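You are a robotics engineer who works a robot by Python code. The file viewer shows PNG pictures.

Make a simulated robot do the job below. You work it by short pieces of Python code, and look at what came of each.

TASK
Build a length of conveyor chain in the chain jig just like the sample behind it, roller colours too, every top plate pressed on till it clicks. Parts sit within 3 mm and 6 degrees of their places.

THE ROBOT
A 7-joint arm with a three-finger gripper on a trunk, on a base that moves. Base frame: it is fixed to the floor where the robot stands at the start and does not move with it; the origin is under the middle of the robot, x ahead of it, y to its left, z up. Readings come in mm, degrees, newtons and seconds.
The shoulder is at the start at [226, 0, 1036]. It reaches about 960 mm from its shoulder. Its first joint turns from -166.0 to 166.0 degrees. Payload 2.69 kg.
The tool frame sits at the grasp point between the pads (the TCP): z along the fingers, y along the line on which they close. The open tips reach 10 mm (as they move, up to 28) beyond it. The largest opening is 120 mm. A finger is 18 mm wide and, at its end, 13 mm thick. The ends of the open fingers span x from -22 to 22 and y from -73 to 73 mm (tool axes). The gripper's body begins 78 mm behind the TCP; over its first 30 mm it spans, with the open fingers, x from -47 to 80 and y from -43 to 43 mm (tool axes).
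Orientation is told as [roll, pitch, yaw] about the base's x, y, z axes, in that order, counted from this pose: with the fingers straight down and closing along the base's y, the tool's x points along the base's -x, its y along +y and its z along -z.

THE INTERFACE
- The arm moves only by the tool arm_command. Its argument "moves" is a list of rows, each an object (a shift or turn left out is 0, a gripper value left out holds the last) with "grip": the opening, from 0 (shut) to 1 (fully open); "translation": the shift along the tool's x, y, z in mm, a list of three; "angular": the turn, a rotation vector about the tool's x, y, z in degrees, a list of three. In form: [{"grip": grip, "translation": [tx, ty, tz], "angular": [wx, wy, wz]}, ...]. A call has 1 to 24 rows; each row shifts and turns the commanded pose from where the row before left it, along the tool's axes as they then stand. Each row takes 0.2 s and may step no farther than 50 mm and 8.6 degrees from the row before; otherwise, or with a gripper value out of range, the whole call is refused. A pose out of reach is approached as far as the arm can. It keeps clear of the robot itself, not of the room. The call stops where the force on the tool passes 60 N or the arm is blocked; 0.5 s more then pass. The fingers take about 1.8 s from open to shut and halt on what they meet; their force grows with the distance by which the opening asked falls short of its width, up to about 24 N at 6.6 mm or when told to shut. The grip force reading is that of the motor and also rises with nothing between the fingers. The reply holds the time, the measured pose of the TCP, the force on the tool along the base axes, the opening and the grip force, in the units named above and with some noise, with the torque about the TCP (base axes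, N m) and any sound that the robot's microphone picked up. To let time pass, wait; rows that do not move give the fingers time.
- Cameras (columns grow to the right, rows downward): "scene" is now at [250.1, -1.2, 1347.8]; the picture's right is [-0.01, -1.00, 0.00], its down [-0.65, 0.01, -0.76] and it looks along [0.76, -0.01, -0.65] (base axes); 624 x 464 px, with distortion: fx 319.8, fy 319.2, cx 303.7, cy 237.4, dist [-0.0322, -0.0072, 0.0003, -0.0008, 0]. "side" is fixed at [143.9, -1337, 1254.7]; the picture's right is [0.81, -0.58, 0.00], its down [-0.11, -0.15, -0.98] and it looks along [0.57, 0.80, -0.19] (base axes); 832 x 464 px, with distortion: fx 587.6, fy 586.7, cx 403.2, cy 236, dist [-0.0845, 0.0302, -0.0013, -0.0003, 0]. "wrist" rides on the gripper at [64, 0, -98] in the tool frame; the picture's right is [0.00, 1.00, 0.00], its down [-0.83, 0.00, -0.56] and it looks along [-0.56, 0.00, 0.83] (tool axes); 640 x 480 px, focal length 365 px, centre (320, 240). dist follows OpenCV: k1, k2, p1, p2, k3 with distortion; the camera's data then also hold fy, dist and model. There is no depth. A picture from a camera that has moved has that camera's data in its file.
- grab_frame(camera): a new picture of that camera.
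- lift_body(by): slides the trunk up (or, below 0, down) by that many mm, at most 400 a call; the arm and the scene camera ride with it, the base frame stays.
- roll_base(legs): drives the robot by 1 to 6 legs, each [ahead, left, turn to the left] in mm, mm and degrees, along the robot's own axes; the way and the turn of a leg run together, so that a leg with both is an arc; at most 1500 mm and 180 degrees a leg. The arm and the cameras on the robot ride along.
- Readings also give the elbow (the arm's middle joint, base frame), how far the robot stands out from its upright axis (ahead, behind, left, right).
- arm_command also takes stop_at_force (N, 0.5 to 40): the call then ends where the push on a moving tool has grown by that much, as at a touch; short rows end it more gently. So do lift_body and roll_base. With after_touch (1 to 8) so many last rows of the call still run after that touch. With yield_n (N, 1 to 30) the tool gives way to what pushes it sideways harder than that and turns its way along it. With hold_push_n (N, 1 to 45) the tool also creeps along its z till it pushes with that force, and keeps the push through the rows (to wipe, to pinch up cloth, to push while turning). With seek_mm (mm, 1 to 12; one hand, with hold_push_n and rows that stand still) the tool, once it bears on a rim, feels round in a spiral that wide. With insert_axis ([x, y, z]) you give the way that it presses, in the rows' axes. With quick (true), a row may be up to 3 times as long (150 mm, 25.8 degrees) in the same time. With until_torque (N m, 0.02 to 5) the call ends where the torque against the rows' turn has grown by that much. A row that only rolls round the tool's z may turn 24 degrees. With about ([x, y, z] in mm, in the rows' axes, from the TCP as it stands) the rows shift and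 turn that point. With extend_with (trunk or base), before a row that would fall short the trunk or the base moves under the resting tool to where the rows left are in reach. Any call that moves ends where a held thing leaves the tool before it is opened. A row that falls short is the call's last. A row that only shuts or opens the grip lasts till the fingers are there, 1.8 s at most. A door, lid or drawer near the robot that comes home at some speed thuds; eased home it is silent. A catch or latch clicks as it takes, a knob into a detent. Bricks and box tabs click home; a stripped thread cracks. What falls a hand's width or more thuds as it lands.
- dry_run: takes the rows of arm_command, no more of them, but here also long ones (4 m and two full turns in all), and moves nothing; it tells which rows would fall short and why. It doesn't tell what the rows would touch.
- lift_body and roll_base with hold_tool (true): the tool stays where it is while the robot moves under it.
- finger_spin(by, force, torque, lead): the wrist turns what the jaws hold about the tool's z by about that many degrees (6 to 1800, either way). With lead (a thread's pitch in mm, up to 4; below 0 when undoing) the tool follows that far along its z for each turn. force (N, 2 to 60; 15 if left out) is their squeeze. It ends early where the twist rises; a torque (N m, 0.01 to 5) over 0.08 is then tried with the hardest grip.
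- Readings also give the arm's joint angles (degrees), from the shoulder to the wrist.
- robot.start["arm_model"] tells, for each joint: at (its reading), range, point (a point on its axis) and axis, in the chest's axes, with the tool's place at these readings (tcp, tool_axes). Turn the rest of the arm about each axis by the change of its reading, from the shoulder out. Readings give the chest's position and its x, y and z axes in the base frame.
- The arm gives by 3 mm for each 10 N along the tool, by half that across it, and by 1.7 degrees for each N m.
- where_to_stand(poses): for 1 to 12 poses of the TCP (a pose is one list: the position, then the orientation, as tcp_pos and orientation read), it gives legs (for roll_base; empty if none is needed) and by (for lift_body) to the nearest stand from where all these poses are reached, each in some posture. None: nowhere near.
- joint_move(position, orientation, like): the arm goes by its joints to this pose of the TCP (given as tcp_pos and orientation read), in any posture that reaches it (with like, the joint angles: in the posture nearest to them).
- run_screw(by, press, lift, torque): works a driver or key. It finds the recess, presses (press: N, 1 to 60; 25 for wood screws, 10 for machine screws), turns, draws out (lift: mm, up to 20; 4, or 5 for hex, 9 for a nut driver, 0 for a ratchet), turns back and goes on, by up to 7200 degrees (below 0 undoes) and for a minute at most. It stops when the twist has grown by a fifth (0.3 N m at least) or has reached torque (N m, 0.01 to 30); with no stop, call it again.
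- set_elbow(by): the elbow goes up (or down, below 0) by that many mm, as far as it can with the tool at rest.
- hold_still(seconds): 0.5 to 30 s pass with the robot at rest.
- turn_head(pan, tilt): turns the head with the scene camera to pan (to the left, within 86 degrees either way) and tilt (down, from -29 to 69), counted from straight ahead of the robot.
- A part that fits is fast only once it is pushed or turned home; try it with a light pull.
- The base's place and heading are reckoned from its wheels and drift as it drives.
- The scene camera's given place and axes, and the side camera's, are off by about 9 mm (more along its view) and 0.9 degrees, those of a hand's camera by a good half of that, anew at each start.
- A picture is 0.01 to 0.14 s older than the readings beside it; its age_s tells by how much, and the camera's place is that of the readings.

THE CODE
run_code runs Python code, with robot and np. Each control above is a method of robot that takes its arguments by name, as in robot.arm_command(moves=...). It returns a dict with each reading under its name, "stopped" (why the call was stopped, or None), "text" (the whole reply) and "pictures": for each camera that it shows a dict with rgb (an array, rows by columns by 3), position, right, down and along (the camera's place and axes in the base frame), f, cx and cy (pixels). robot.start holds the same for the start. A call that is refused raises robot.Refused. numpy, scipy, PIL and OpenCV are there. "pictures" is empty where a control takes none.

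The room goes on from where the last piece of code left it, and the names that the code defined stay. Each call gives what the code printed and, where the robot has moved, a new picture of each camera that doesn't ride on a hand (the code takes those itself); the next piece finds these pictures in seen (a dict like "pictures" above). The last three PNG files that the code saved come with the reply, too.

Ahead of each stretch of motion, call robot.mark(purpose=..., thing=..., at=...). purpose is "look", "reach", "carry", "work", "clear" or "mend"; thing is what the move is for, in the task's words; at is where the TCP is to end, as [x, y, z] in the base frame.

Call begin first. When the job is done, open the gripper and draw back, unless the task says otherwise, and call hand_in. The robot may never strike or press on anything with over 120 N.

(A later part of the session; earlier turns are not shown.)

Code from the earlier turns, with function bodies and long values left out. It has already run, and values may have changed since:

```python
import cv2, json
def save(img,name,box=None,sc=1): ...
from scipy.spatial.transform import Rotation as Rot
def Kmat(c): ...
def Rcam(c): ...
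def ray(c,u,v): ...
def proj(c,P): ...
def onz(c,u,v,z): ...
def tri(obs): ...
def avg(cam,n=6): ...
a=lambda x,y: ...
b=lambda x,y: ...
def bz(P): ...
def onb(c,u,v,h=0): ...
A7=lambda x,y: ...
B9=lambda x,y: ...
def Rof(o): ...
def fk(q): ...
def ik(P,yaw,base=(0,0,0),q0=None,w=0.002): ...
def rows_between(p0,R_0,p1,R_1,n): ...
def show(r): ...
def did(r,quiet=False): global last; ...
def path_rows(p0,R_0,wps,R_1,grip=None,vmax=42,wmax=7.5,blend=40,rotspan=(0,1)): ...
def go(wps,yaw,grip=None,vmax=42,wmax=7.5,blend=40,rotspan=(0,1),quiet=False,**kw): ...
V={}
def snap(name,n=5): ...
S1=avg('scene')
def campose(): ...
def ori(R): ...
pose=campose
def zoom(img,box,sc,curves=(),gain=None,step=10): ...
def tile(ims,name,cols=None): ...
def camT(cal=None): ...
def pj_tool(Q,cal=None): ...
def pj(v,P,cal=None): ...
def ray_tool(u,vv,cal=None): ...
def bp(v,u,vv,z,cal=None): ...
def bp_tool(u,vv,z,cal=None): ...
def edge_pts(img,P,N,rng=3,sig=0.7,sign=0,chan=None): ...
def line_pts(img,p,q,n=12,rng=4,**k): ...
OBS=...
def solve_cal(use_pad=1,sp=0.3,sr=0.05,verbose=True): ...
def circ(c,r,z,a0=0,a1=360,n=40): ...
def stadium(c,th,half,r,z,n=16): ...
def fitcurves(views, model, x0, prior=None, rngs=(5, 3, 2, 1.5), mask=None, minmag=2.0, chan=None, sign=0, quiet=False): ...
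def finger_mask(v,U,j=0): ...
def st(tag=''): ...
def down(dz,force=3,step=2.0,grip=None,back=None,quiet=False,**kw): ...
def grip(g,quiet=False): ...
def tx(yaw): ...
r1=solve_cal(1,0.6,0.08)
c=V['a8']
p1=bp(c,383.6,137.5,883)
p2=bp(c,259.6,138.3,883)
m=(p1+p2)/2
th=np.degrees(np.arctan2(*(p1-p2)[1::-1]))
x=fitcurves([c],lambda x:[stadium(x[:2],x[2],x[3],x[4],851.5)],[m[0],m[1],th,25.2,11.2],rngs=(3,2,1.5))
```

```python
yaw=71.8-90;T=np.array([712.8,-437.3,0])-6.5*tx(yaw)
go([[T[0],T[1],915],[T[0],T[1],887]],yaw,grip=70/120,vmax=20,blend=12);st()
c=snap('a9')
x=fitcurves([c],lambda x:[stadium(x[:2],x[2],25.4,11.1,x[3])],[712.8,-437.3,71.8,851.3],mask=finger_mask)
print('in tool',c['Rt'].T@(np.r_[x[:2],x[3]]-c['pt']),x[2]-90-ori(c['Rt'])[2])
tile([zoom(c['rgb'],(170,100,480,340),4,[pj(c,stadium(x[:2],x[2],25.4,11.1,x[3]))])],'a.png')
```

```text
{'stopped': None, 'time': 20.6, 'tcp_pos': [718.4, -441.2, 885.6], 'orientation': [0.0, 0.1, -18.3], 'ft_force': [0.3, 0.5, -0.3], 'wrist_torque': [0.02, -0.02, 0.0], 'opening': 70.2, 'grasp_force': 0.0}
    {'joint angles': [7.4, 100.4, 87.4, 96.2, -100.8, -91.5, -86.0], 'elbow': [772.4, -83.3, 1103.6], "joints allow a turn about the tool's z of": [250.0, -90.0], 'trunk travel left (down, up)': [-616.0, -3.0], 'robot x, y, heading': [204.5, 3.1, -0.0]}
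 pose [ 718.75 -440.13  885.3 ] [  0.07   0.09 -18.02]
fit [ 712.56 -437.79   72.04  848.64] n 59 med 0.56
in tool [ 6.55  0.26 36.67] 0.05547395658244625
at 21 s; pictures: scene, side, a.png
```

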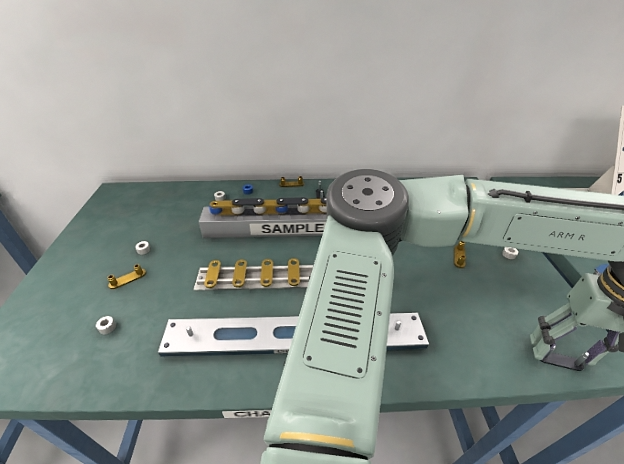

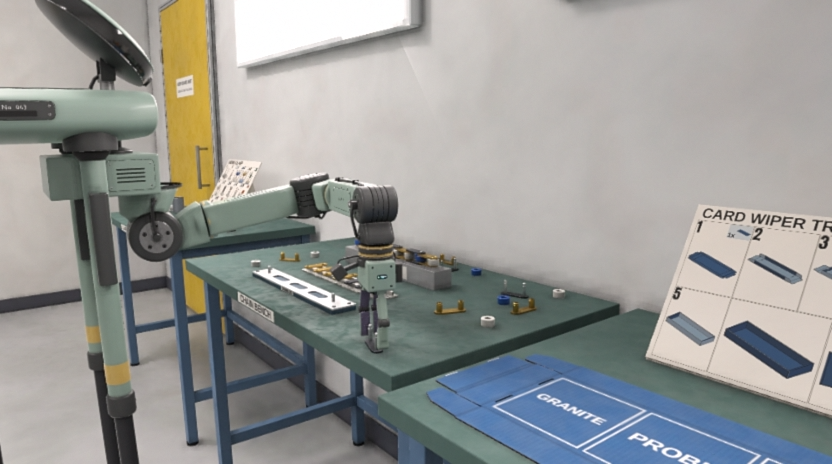

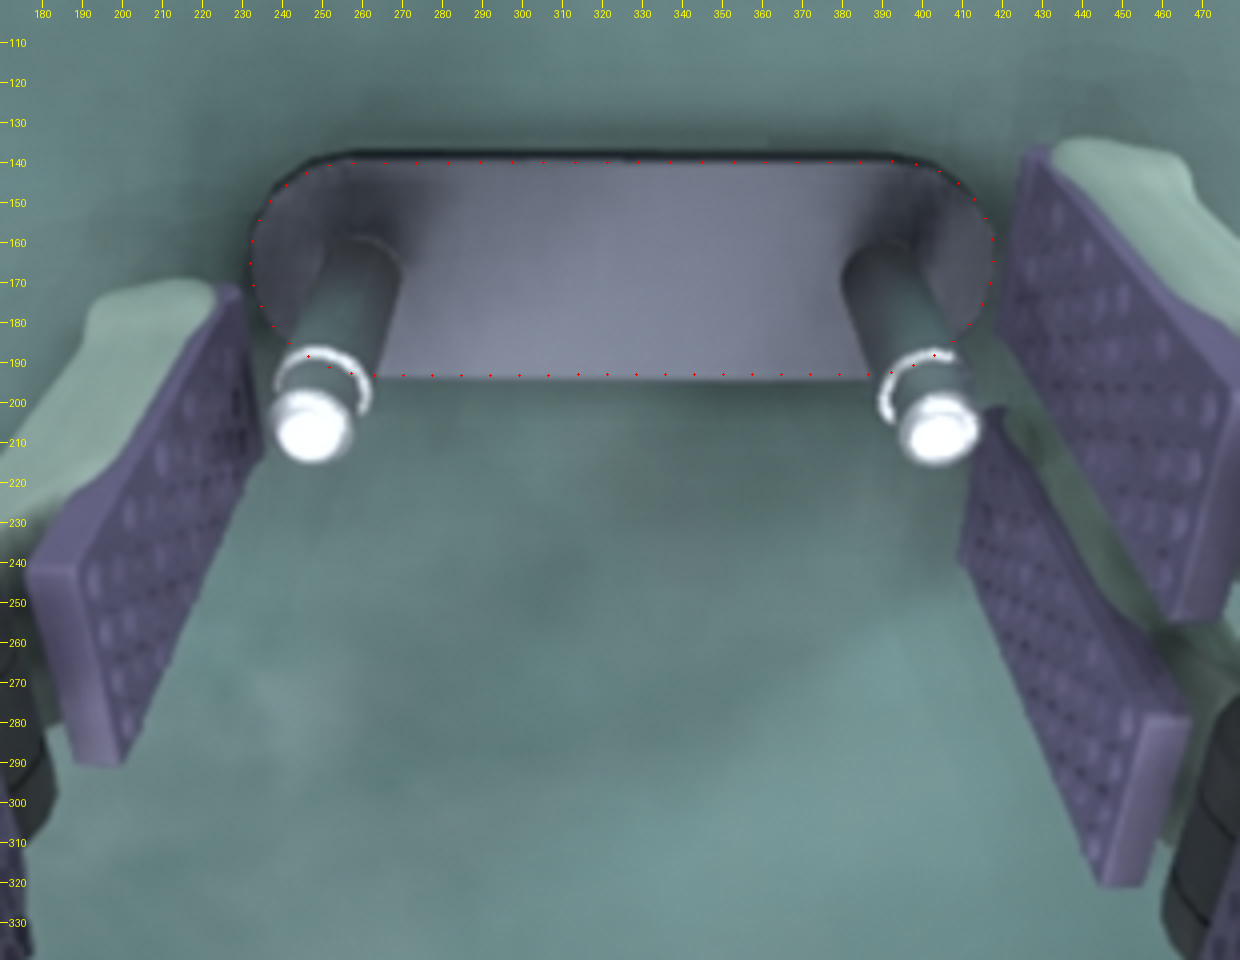

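```python
grip(53/120);st()
c=snap('a10')
x=fitcurves([c],lambda x:[stadium(x[:2],x[2],25.4,11.1,x[3])],x,mask=finger_mask)
print('in tool',c['Rt'].T@(np.r_[x[:2],x[3]]-c['pt']),x[2]-90-ori(c['Rt'])[2])
tile([zoom(c['rgb'],(170,100,480,340),4,[pj(c,stadium(x[:2],x[2],25.4,11.1,x[3]))])],'a.png')
```

```text
{'stopped': None, 'time': 22.0, 'tcp_pos': [718.6, -441.3, 885.7], 'orientation': [-0.4, 0.1, -18.3], 'ft_force': [-0.7, -0.9, -0.7], 'wrist_torque': [-0.03, 0.0, 0.02], 'opening': 58.6, 'grasp_force': 14.7}
    {'mean force': [0.01, 0.05, 0.36], 'joint angles': [7.2, 100.3, 87.2, 96.5, -100.7, -91.2, -86.0], 'elbow': [775.2, -83.1, 1105.0], "joints allow a turn about the tool's z of": [250.0, -90.0], 'trunk travel left (down, up)': [-616.0, -3.0], 'robot x, y, heading': [204.5, 3.1, -0.0]}
 pose [ 718.79 -439.95  886.31] [ -0.4    0.09 -18.07]
fit [ 711.08 -436.84   71.61  853.43] n 49 med 0.14
in tool [ 8.25  0.79 32.88] -0.32101584092930935
at 22 s; pictures: scene, side, a.png
```

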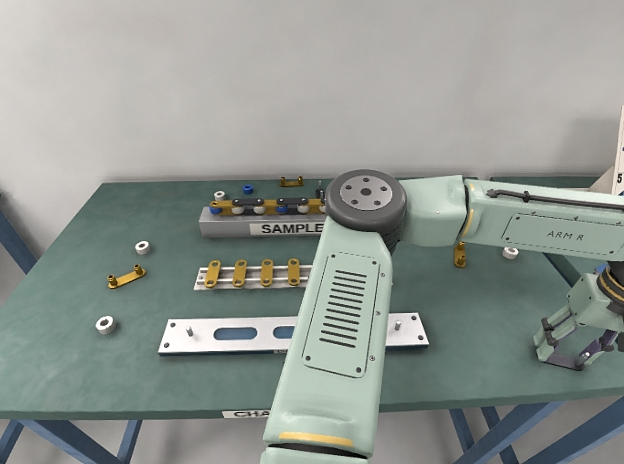

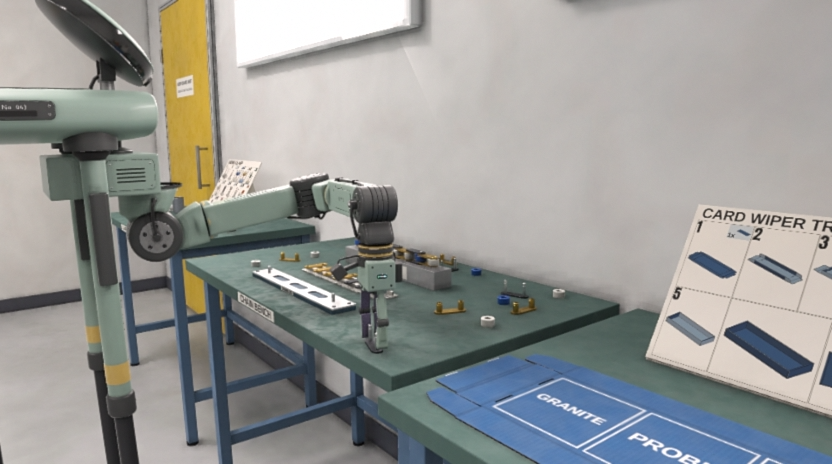

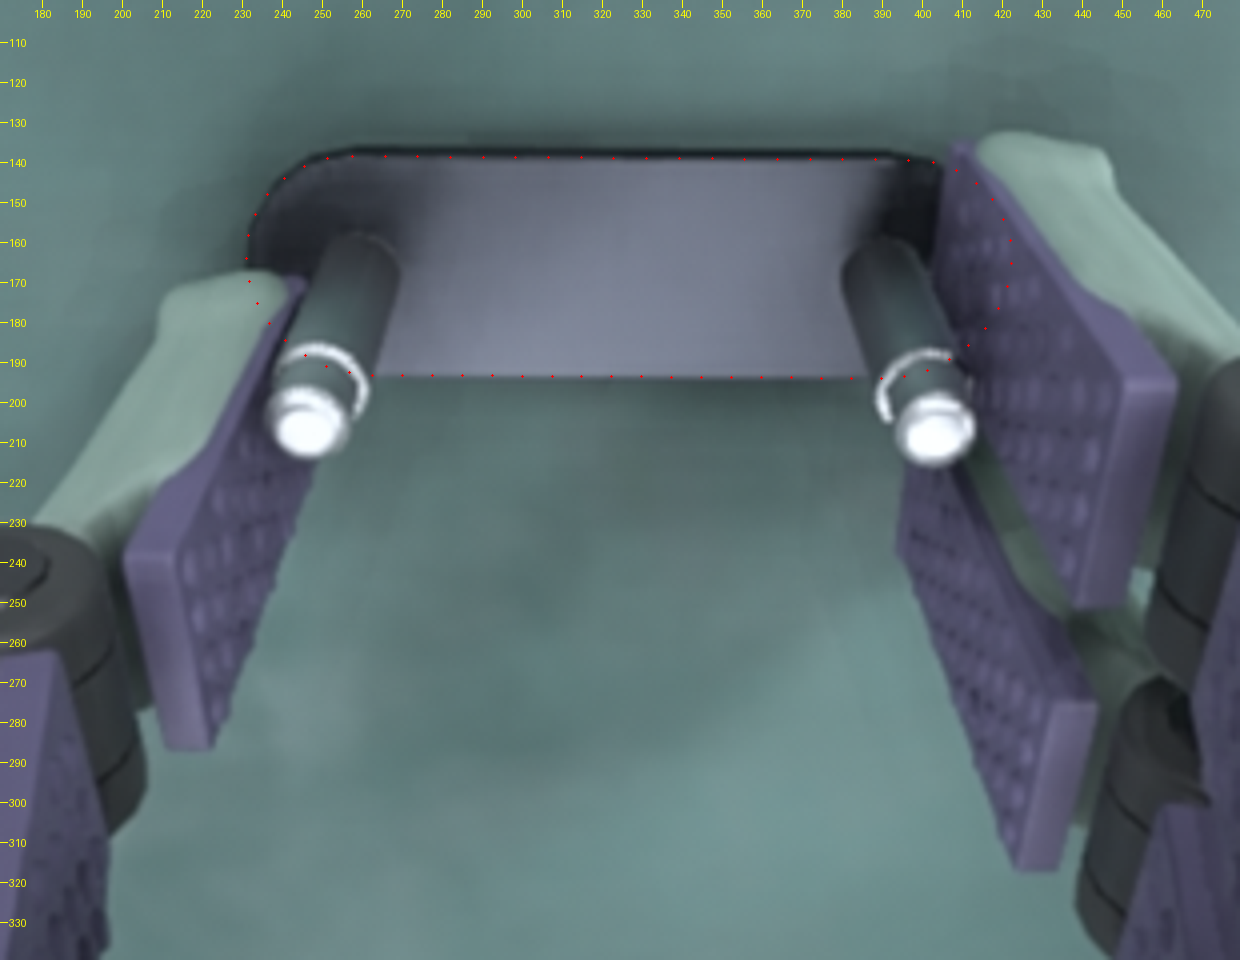

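```python
robot.mark(purpose='carry',thing='first pin plate to the right pocket of the jig',at=[780,-95,895])
p,R=pose()
go([[p[0],p[1],945],[762,-200,945],[772,-95,935]],0,blend=45);st()
c=snap('b1');save(c['rgb'],'a.png',sc=2)
```

```text
{'stopped': None, 'time': 24.8, 'tcp_pos': [774.1, -94.8, 936.2], 'orientation': [0.2, 0.1, -0.3], 'ft_force': [-0.2, -0.4, -0.4], 'wrist_torque': [0.01, -0.05, 0.0], 'opening': 58.6, 'grasp_force': 14.4}
    {'joint angles': [-51.3, 101.6, 72.8, 127.6, -109.8, -96.3, -79.1], 'elbow': [675.0, 252.2, 1119.5], "joints allow a turn about the tool's z of": [250.0, -100.0], 'trunk travel left (down, up)': [-616.0, -3.0], 'robot x, y, heading': [204.4, 3.1, -0.0]}
 pose [774.33 -93.5  936.05] [ 0.13  0.04 -0.02]
at 25 s; pictures: scene, side, a.png
```

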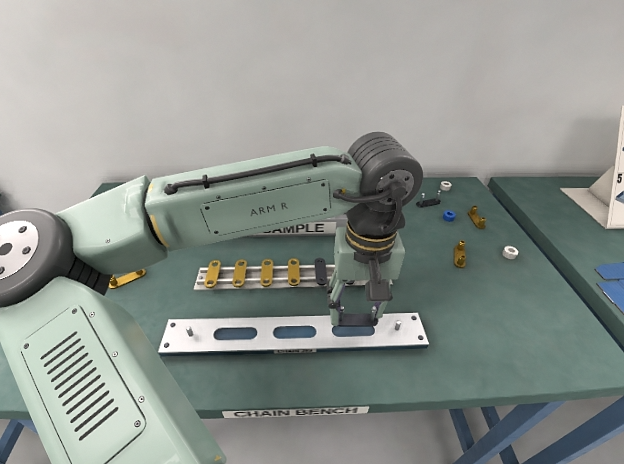

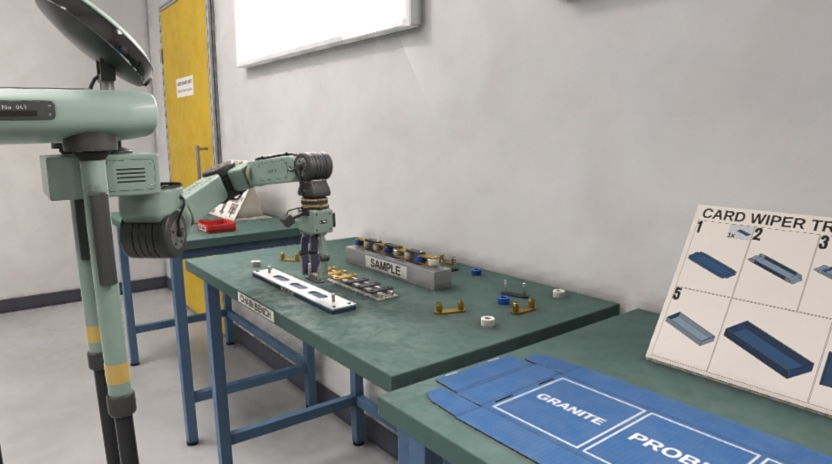

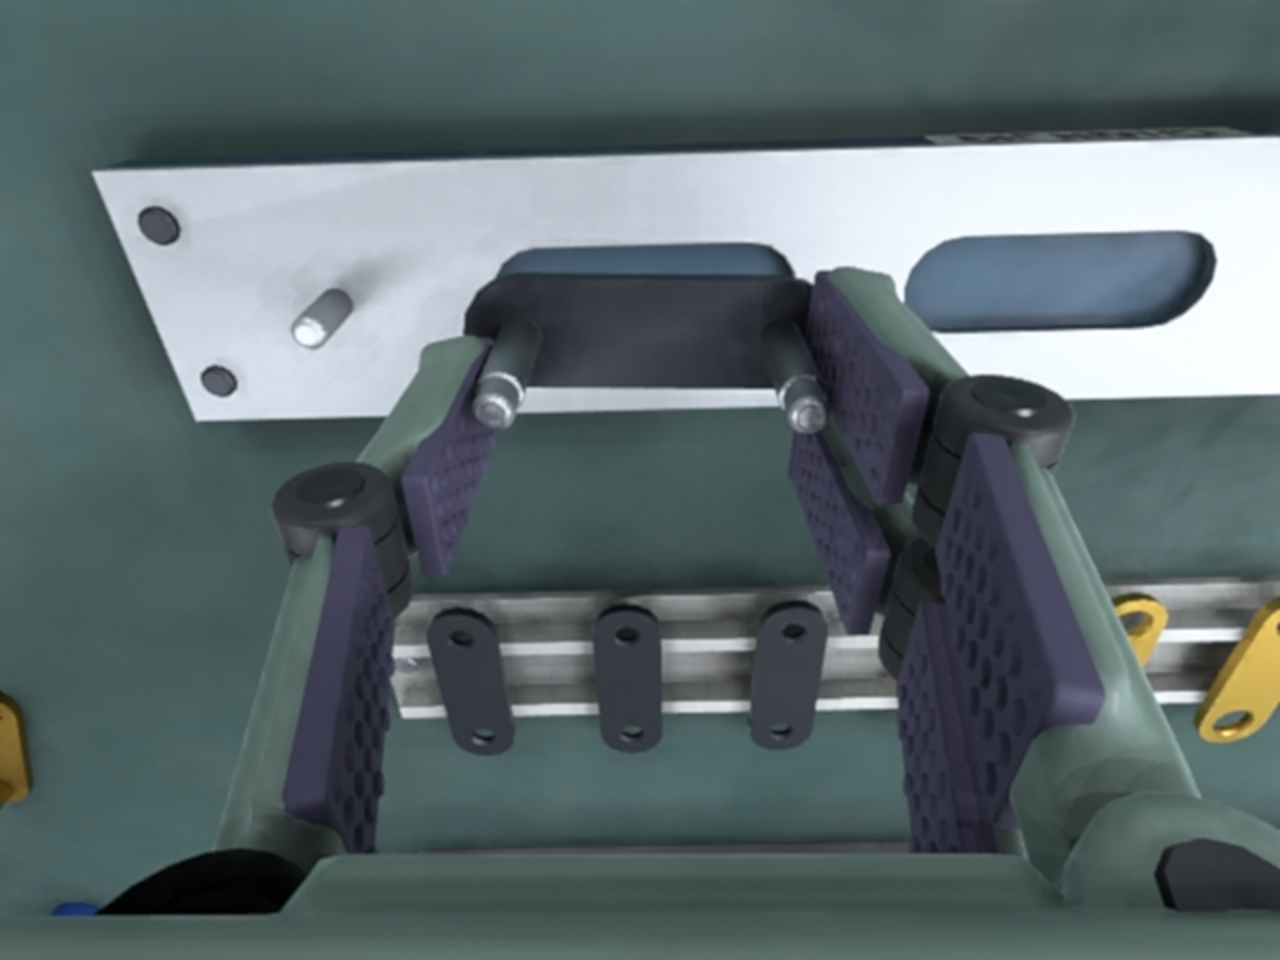

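```python
c=V['b1']
for z in (858,861,864):
    print(z,bp(c,46,85,z),bp(c,97.5,210.5,z),bp(c,452,147,z),bp(c,607.5,130,z),bp(c,168,151,z),bp(c,79,112.5,z),bp(c,109,190,z))
def seg(p,q,n=20): return np.array(p)+np.linspace(0,1,n)[:,None]*(np.array(q)-np.array(p))
def J2W(j,L):
    L=np.atleast_2d(np.array(L,float));t=np.radians(j[2]);R=np.array([[np.cos(t),-np.sin(t),0],[np.sin(t),np.cos(t),0],[0,0,1]])
    return L@R.T+[j[0],j[1],j[3]]
PIT=50.8
def jig_local(g):
    r,half,Lh,Wh,sx,sy=g[:6]
    C=[stadium([0,k*2*PIT],90,half,r,0) for k in(-1,0,1)]
    C+=[seg([-Wh,-Lh+3,0],[-Wh,Lh-3,0],80),seg([Wh,-Lh+3,0],[Wh,Lh-3,0],80),seg([-Wh+3,-Lh,0],[Wh-3,-Lh,0],14),seg([-Wh+3,Lh,0],[Wh-3,Lh,0],14)]
    return C
def hand_mask(v,U,j=0):
    # hide what the fingers cover: purple pads, dark joints and the light finger bodies, from their model
    w=v['opening']/2;M=np.zeros((480,640),np.uint8)
    for sy,xs in((-1,[(-10,10)]),(1,[(3,23),(-23,-3)])):
        for x0,x1 in xs:
            for (ya,yb,za,zb) in((w-0.5,w+14,32,-16),(w+1,w+26,-12,-30),(w-4,w+30,-25,-62)):
                Q=np.array([[x_,sy*y_,z_] for x_ in(x0,x1) for y_ in(ya,yb) for z_ in(za,zb)])
                cv2.fillConvexPoly(M,cv2.convexHull(pj_tool(Q).round().astype(np.int32)),1)
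    for H in v.get('held',[]): cv2.fillConvexPoly(M,cv2.convexHull(pj_tool(H).round().astype(np.int32)),1)
    M=cv2.dilate(M,np.ones((5,5)))
    return M[np.clip(U[:,1].round().astype(int),0,479),np.clip(U[:,0].round().astype(int),0,639)]==0
c['held']=[np.r_[stadium([7,0],90,25.4,12,35.5),stadium([7,0],90,25.4,4,5)]]
p=bp(c,530,140,861);print(p)
xj=fitcurves([c],lambda x:[J2W(x[:4],C) for C in jig_local(np.r_[x[4:8],0,0])],[p[0],p[1],1.5,861,12,25.4,228,35],mask=hand_mask,rngs=(10,6,3,2,1.5),minmag=6)
def vis(v,Cs,mask=hand_mask):
    out=[]
    for C in Cs:
        U=pj(v,C);ok=mask(v,U);out+=[(U[ok],'red'),(U[~ok],'cyan')]
    return out
tile([zoom(c['rgb'],(0,40,640,260),2.3,vis(c,[J2W(xj[:4],C) for C in jig_local(np.r_[xj[4:8],0,0])]),step=40)],'a.png')
```

```text
858 [ 745.01 -218.86  858.  ] [ 809.95 -217.83  858.  ] [774.31 -29.2  858.  ] [765.98  44.79 858.  ] [ 776.04 -171.03  858.  ] [ 757.17 -208.47  858.  ] [ 797.49 -207.45  858.  ]
861 [ 744.43 -216.76  861.  ] [ 808.27 -215.75  861.  ] [773.23 -30.33 861.  ] [765.04  42.4  861.  ] [ 774.93 -169.74  861.  ] [ 756.38 -206.55  861.  ] [ 796.01 -205.55  861.  ]
864 [ 743.84 -214.67  864.  ] [ 806.58 -213.67  864.  ] [772.15 -31.46 864.  ] [764.1   40.01 864.  ] [ 773.82 -168.46  864.  ] [ 755.59 -204.63  864.  ] [ 794.54 -203.64  864.  ]
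[769.82   6.85 861.  ]
fit [771.13   7.36   1.43 859.39  12.19  25.1  225.    32.09] n 156 med 0.1
at 25 s; pictures: a.png
```

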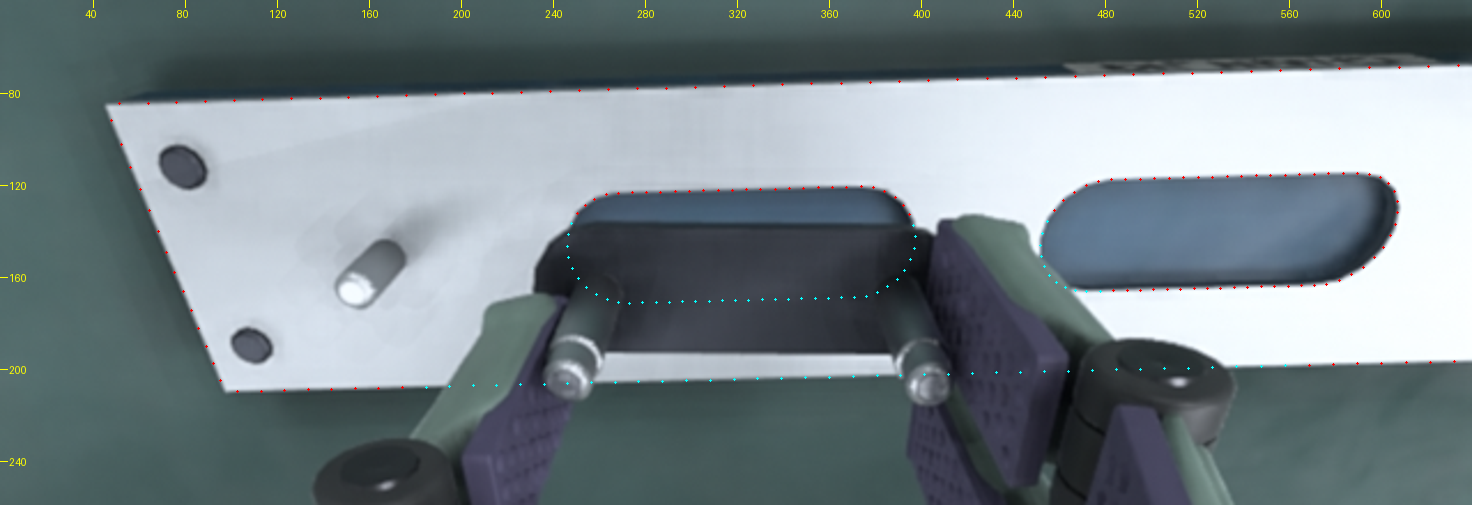

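```python
JIG=xj[:4].copy();JG=np.r_[xj[4:8],0,0]
def toolview(v): return {'rgb':v['rgb'],'pt':np.zeros(3),'Rt':np.eye(3),'opening':v['opening']}
tv=toolview(c)
def pinplate_edges(x,z): 
    C=stadium(x[:2],x[2],25.4,11.1,z,24);return [C]
h=fitcurves([tv],lambda x:pinplate_edges(x,35.5),[7,0,90],mask=hand_mask,rngs=(4,2,1.5))
h2=fitcurves([tv],lambda x:pinplate_edges(x,x[3]),np.r_[h,35.5],mask=hand_mask,rngs=(2,1.5))
tile([zoom(c['rgb'],(220,115,430,225),6,vis(tv,pinplate_edges(h,35.5)))],'a.png')
for z in (5,6,7): print(bp_tool(246.7,206.3,z),bp_tool(403.3,208,z))
def tcp_for(target,th,held,hyaw):
    # held: point in tool frame; hyaw: angle of the part's axis in the tool's xy; th: wanted world angle of that axis
    yaw=th+hyaw-180
    yaw=(yaw+180)%360-180
    return np.array(target)-Rof([0,0,yaw])@np.array(held),yaw
tgt=J2W(JIG,[0,-2*PIT,7.5])[0]
T,yaw=tcp_for(tgt,JIG[2]+90,[h[0],h[1],35.5],h[2]);print(T,yaw)
```

```text
fit [ 7.09  0.3  90.62] n 59 med 0.32
fit [ 7.83  0.76 90.58 33.75] n 54 med 0.07
[  6.8  -25.36   5.  ] [ 6.1 25.1  5. ]
[  6.25 -25.59   6.  ] [ 5.55 25.36  6.  ]
[  5.7  -25.81   7.  ] [ 4.99 25.62  7.  ]
[780.76 -94.25 902.39] 2.057164861523887
at 25 s; pictures: a.png
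```

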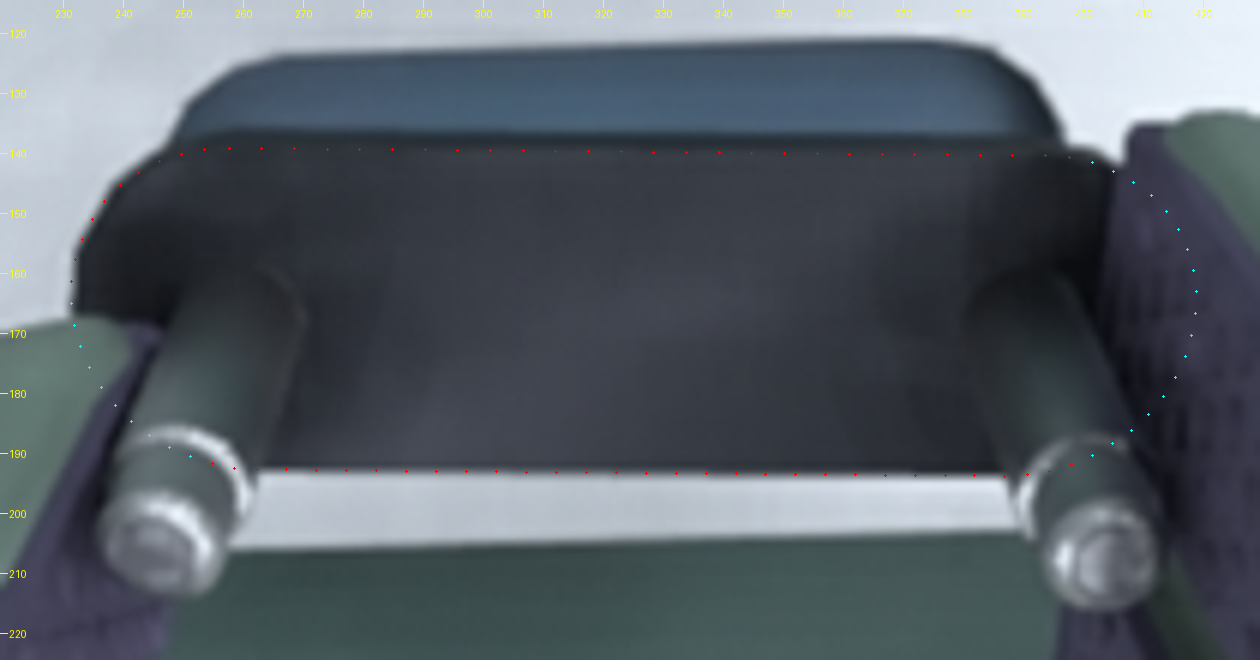

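```python
go([[T[0],T[1],920],[T[0],T[1],905]],yaw,vmax=15,blend=8);st()
c2=snap('b2');c2['held']=c['held']
def jig_local(g,pit=None):
    pit=PIT if pit is None else pit
    r,half,Lh,Wh=g[:4]
    C=[stadium([0,k*2*pit],90,half,r,0) for k in(-1,0,1)]
    C+=[seg([-Wh,-Lh+3,0],[-Wh,Lh-3,0],80),seg([Wh,-Lh+3,0],[Wh,Lh-3,0],80),seg([-Wh+3,-Lh,0],[Wh-3,-Lh,0],14),seg([-Wh+3,Lh,0],[Wh-3,Lh,0],14)]
    return C
j2=fitcurves([c2],lambda x:[J2W(x,C) for C in jig_local(JG)],JIG,mask=hand_mask,rngs=(6,3,2,1.5),minmag=6)
print('dz by camera',(c['pt'][2]-JIG[3])-(c2['pt'][2]-j2[3]),'by reading',c['pt'][2]-c2['pt'][2],c['tcp'][2]-c2['tcp'][2])
tile([zoom(c2['rgb'],(0,60,640,280),2.3,vis(c2,[J2W(j2,C) for C in jig_local(JG)]),step=40)],'a.png')
tile([zoom(c2['rgb'],(220,115,430,225),6,vis(c2,[J2W(j2,C) for C in jig_local(JG)]))],'b.png')
```

```text
{'stopped': None, 'time': 25.9, 'tcp_pos': [779.0, -94.7, 904.8], 'orientation': [0.3, 0.2, 1.6], 'ft_force': [-0.1, 0.1, -0.6], 'wrist_torque': [-0.01, -0.01, -0.03], 'opening': 58.6, 'grasp_force': 14.9}
    {'joint angles': [-50.7, 99.6, 77.1, 128.2, -105.7, -94.3, -81.0], 'elbow': [681.0, 249.2, 1109.1], "joints allow a turn about the tool's z of": [250.0, -100.0], 'trunk travel left (down, up)': [-616.0, -3.0], 'robot x, y, heading': [204.5, 3.1, -0.0]}
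 pose [779.77 -94.05 906.29] [0.28 0.1  1.95]
fit [770.56   8.14   1.53 860.03] n 133 med 0.11
dz by camera 30.40518066003483 by reading 29.766323415970874 31.40000000000009
at 26 s; pictures: scene, side, a.png, b.png
```

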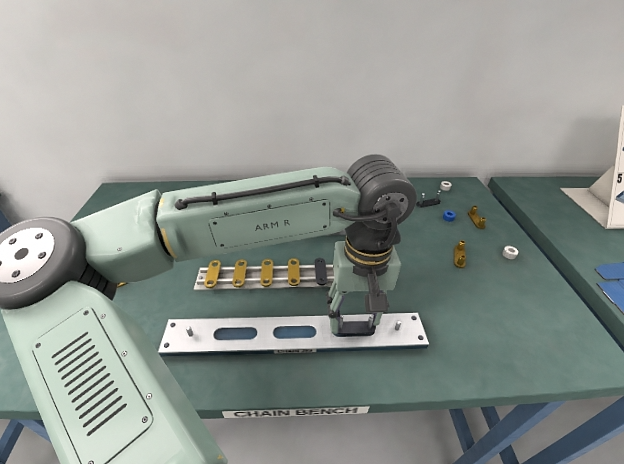

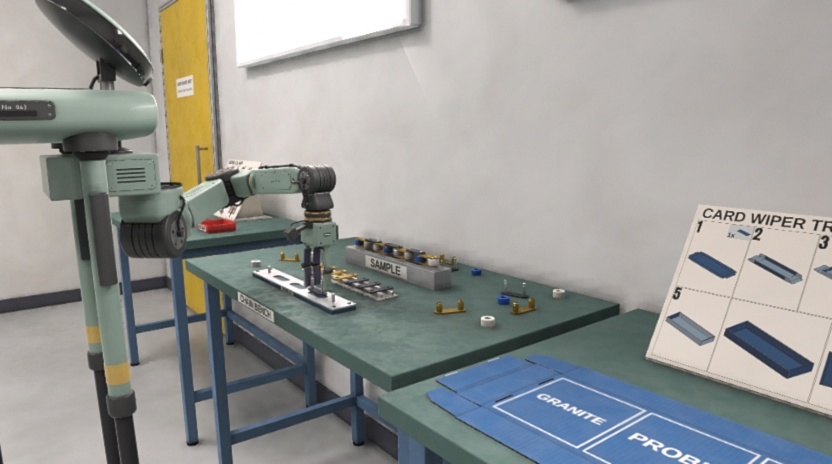

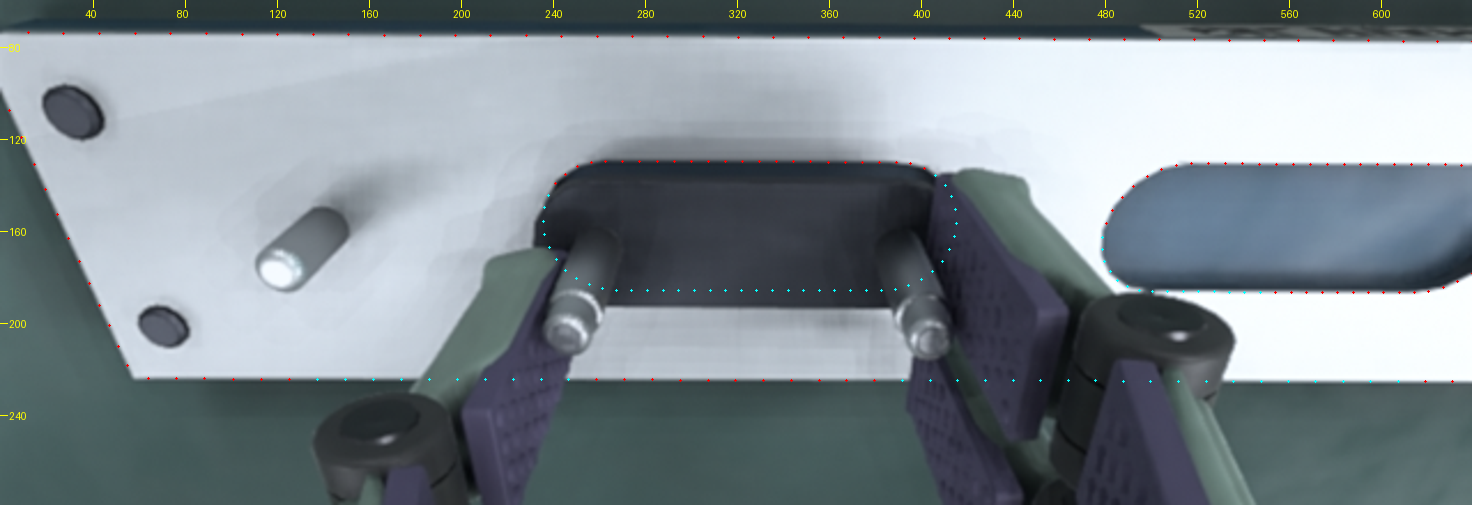

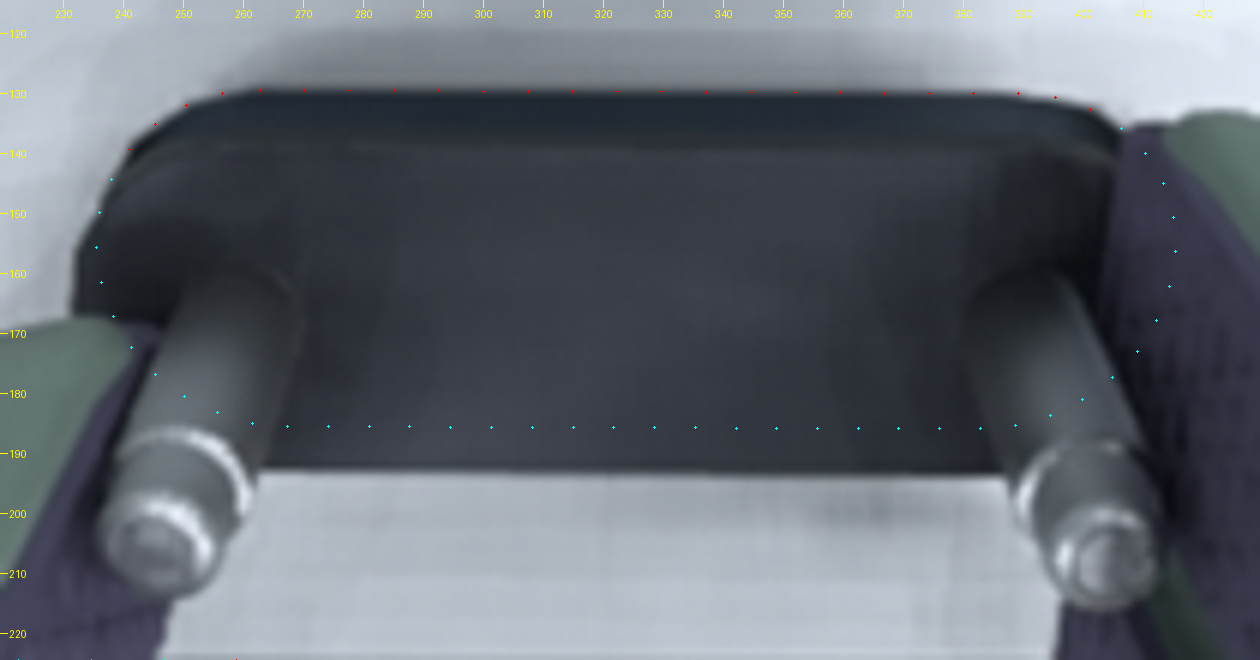

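```python
h=fitcurves([toolview(c2)],lambda x:pinplate_edges(x,37),[6.4,0,90.6],mask=hand_mask,rngs=(2,1.5));h[1]=0.1
tgt=J2W(j2,[0,-2*PIT,0])[0];cur=c2['pt']+c2['Rt']@[h[0],h[1],37];print('tgt',tgt,'cur',cur,'dyaw',j2[2]+90+h[2]-180-ori(c2['Rt'])[2])
def rel(steps,dyaw=0,grip=None,quiet=False,level=False,**kw):
    # world-frame steps, one row each; the turn is done in the first row
    p,R=pose();rows=[]
    for i,d in enumerate(steps):
        row={'translation':(R.T@np.array(d,float)).tolist()}
        if i==0 and (dyaw or level):
            R1=Rof([0,0,ori(R)[2]+dyaw]) if level else Rot.from_euler('z',dyaw,degrees=True).as_matrix()@R
            row['angular']=np.degrees(Rot.from_matrix(R.T@R1).as_rotvec()).tolist();R=R1
        if grip is not None: row['grip']=float(grip)
        rows.append(row)
    return did(robot.arm_command(moves=rows,**kw),quiet)
d=tgt-cur
r=rel([[d[0],d[1],-2]]+[[0,0,-1.5]]*9,stop_at_force=4);st()
c3=snap('b3');c3['held']=c['held']
j3=fitcurves([c3],lambda x:[J2W(x,C) for C in jig_local(JG)],j2,mask=hand_mask,rngs=(6,3,2,1.5),minmag=6)
print('tgt',J2W(j3,[0,-2*PIT,0])[0],'cur',c3['pt']+c3['Rt']@[h[0],h[1],37])
tile([zoom(c3['rgb'],(220,115,430,225),6,vis(c3,[J2W(j3,C) for C in jig_local(JG)]))],'b.png')
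```

```text
fit [ 6.23 -0.28 90.46] n 61 med 0.29
tgt [773.28 -93.42 860.03] cur [773.47 -93.98 869.3 ] dyaw 0.0443503794445117
{'stopped': "stopped in row 9: the force on the tool changed by as much as was asked; the commanded pose now lies on the row's line, as far along as the tool got", 'time': 28.2, 'tcp_pos': [777.1, -94.9, 896.2], 'orientation': [0.3, 0.2, 1.6], 'ft_force': [-0.9, 0.3, -2.0], 'wrist_torque': [-0.01, -0.01, -0.03], 'opening': 58.6, 'grasp_force': 14.1}
    {'joint angles': [-50.7, 98.9, 78.2, 128.6, -104.4, -93.9, -81.2], 'elbow': [683.6, 249.4, 1103.8], "joints allow a turn about the tool's z of": [250.0, -100.0], 'trunk travel left (down, up)': [-616.0, -3.0], 'robot x, y, heading': [204.5, 3.1, -0.0], 'stopped in row 9': "the force on the tool changed by as much as was asked; the commanded pose now lies on the row's line, as far along as the tool got"}
 pose [779.38 -94.35 897.93] [0.3  0.16 1.82]
fit [770.63   7.51   1.44 860.32] n 99 med 0.08
tgt [773.18 -94.06 860.32] cur [773.04 -94.26 860.94]
at 28 s; pictures: scene, side, b.png
```

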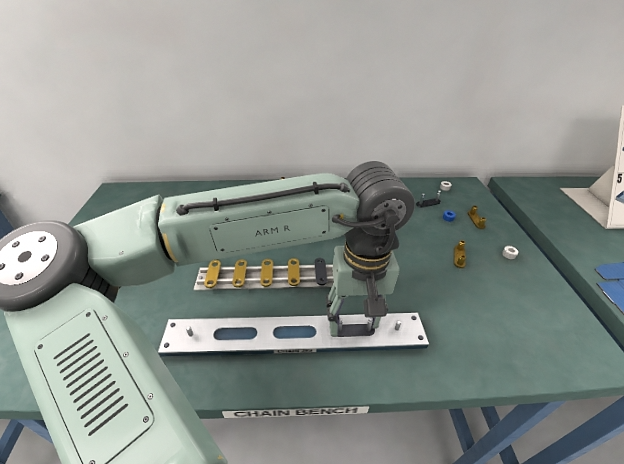

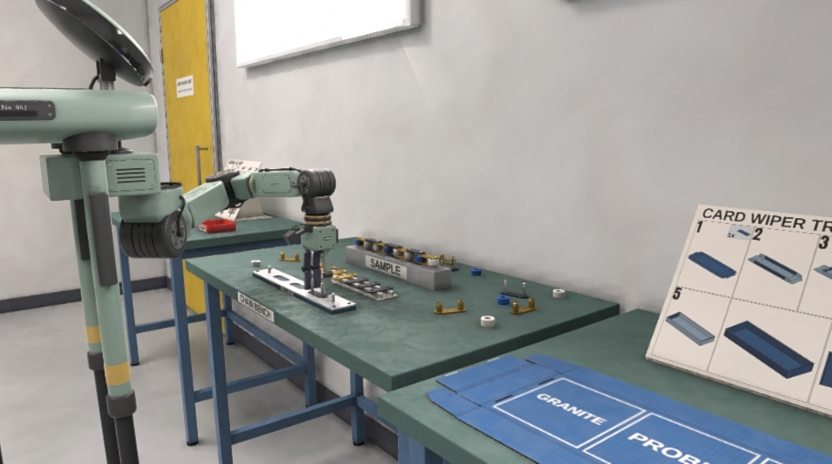

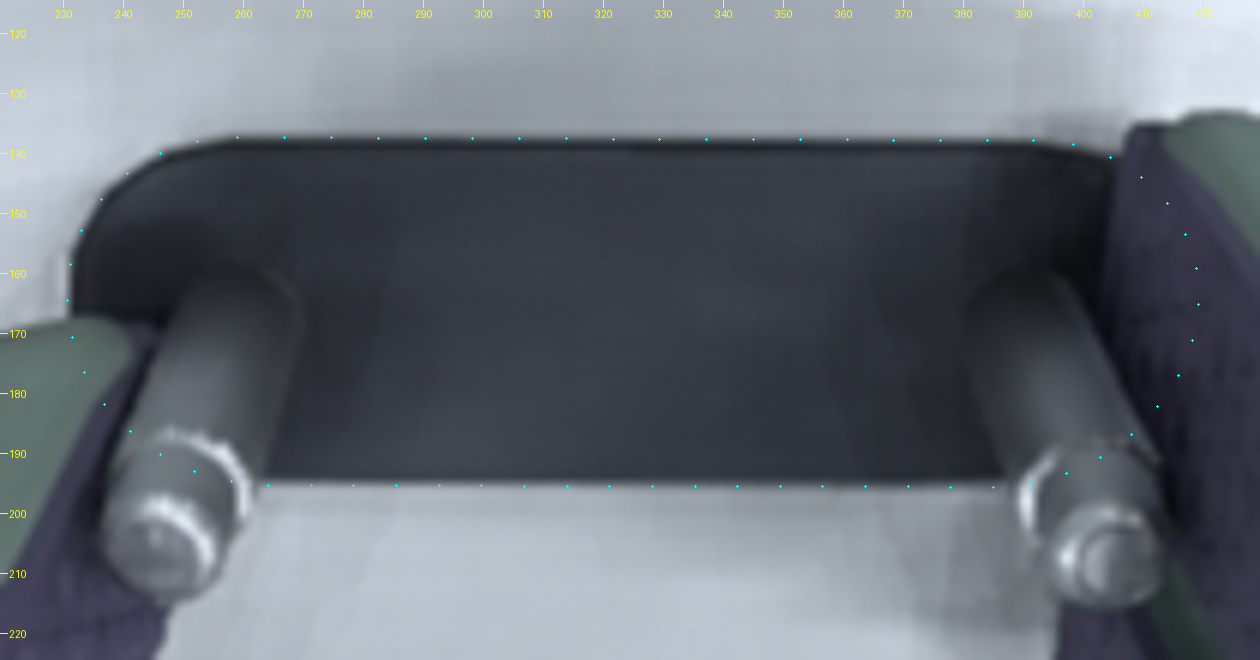

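```python
JIG=np.mean([JIG,j2,j3],0);print(JIG)
# head camera correction from known points (picture S1, taken at this stand)
Sn=avg('scene')
tile([zoom(S1['rgb'],(150,300,300,365),5),zoom(Sn['rgb'],(300,300,450,365),5),zoom(Sn['rgb'],(400,170,550,280),5),zoom(S1['rgb'],(190,165,370,250),4.2)],'a.png',2)
robot.mark(purpose='clear',thing='first pin plate',at=[779,-94,950])
grip(72/120)
c=snap('b4');tile([zoom(c['rgb'],(200,115,450,225),5)],'b.png')
```

```text
[770.77   7.67   1.47 859.91]
{'stopped': None, 'time': 29.4, 'tcp_pos': [779.2, -94.7, 898.4], 'orientation': [0.3, 0.2, 1.6], 'ft_force': [0.4, 0.4, 0.2], 'wrist_torque': [-0.03, 0.0, -0.01], 'opening': 71.7, 'grasp_force': 0.1}
    {'mean force': [0.02, 0.11, -0.12], 'joint angles': [-50.7, 98.9, 78.0, 128.6, -104.5, -94.0, -81.1], 'elbow': [676.7, 247.7, 1101.2], "joints allow a turn about the tool's z of": [250.0, -100.0], 'trunk travel left (down, up)': [-616.0, -3.0], 'robot x, y, heading': [204.5, 3.1, -0.0]}
at 29 s; pictures: scene, side, a.png, b.png
```

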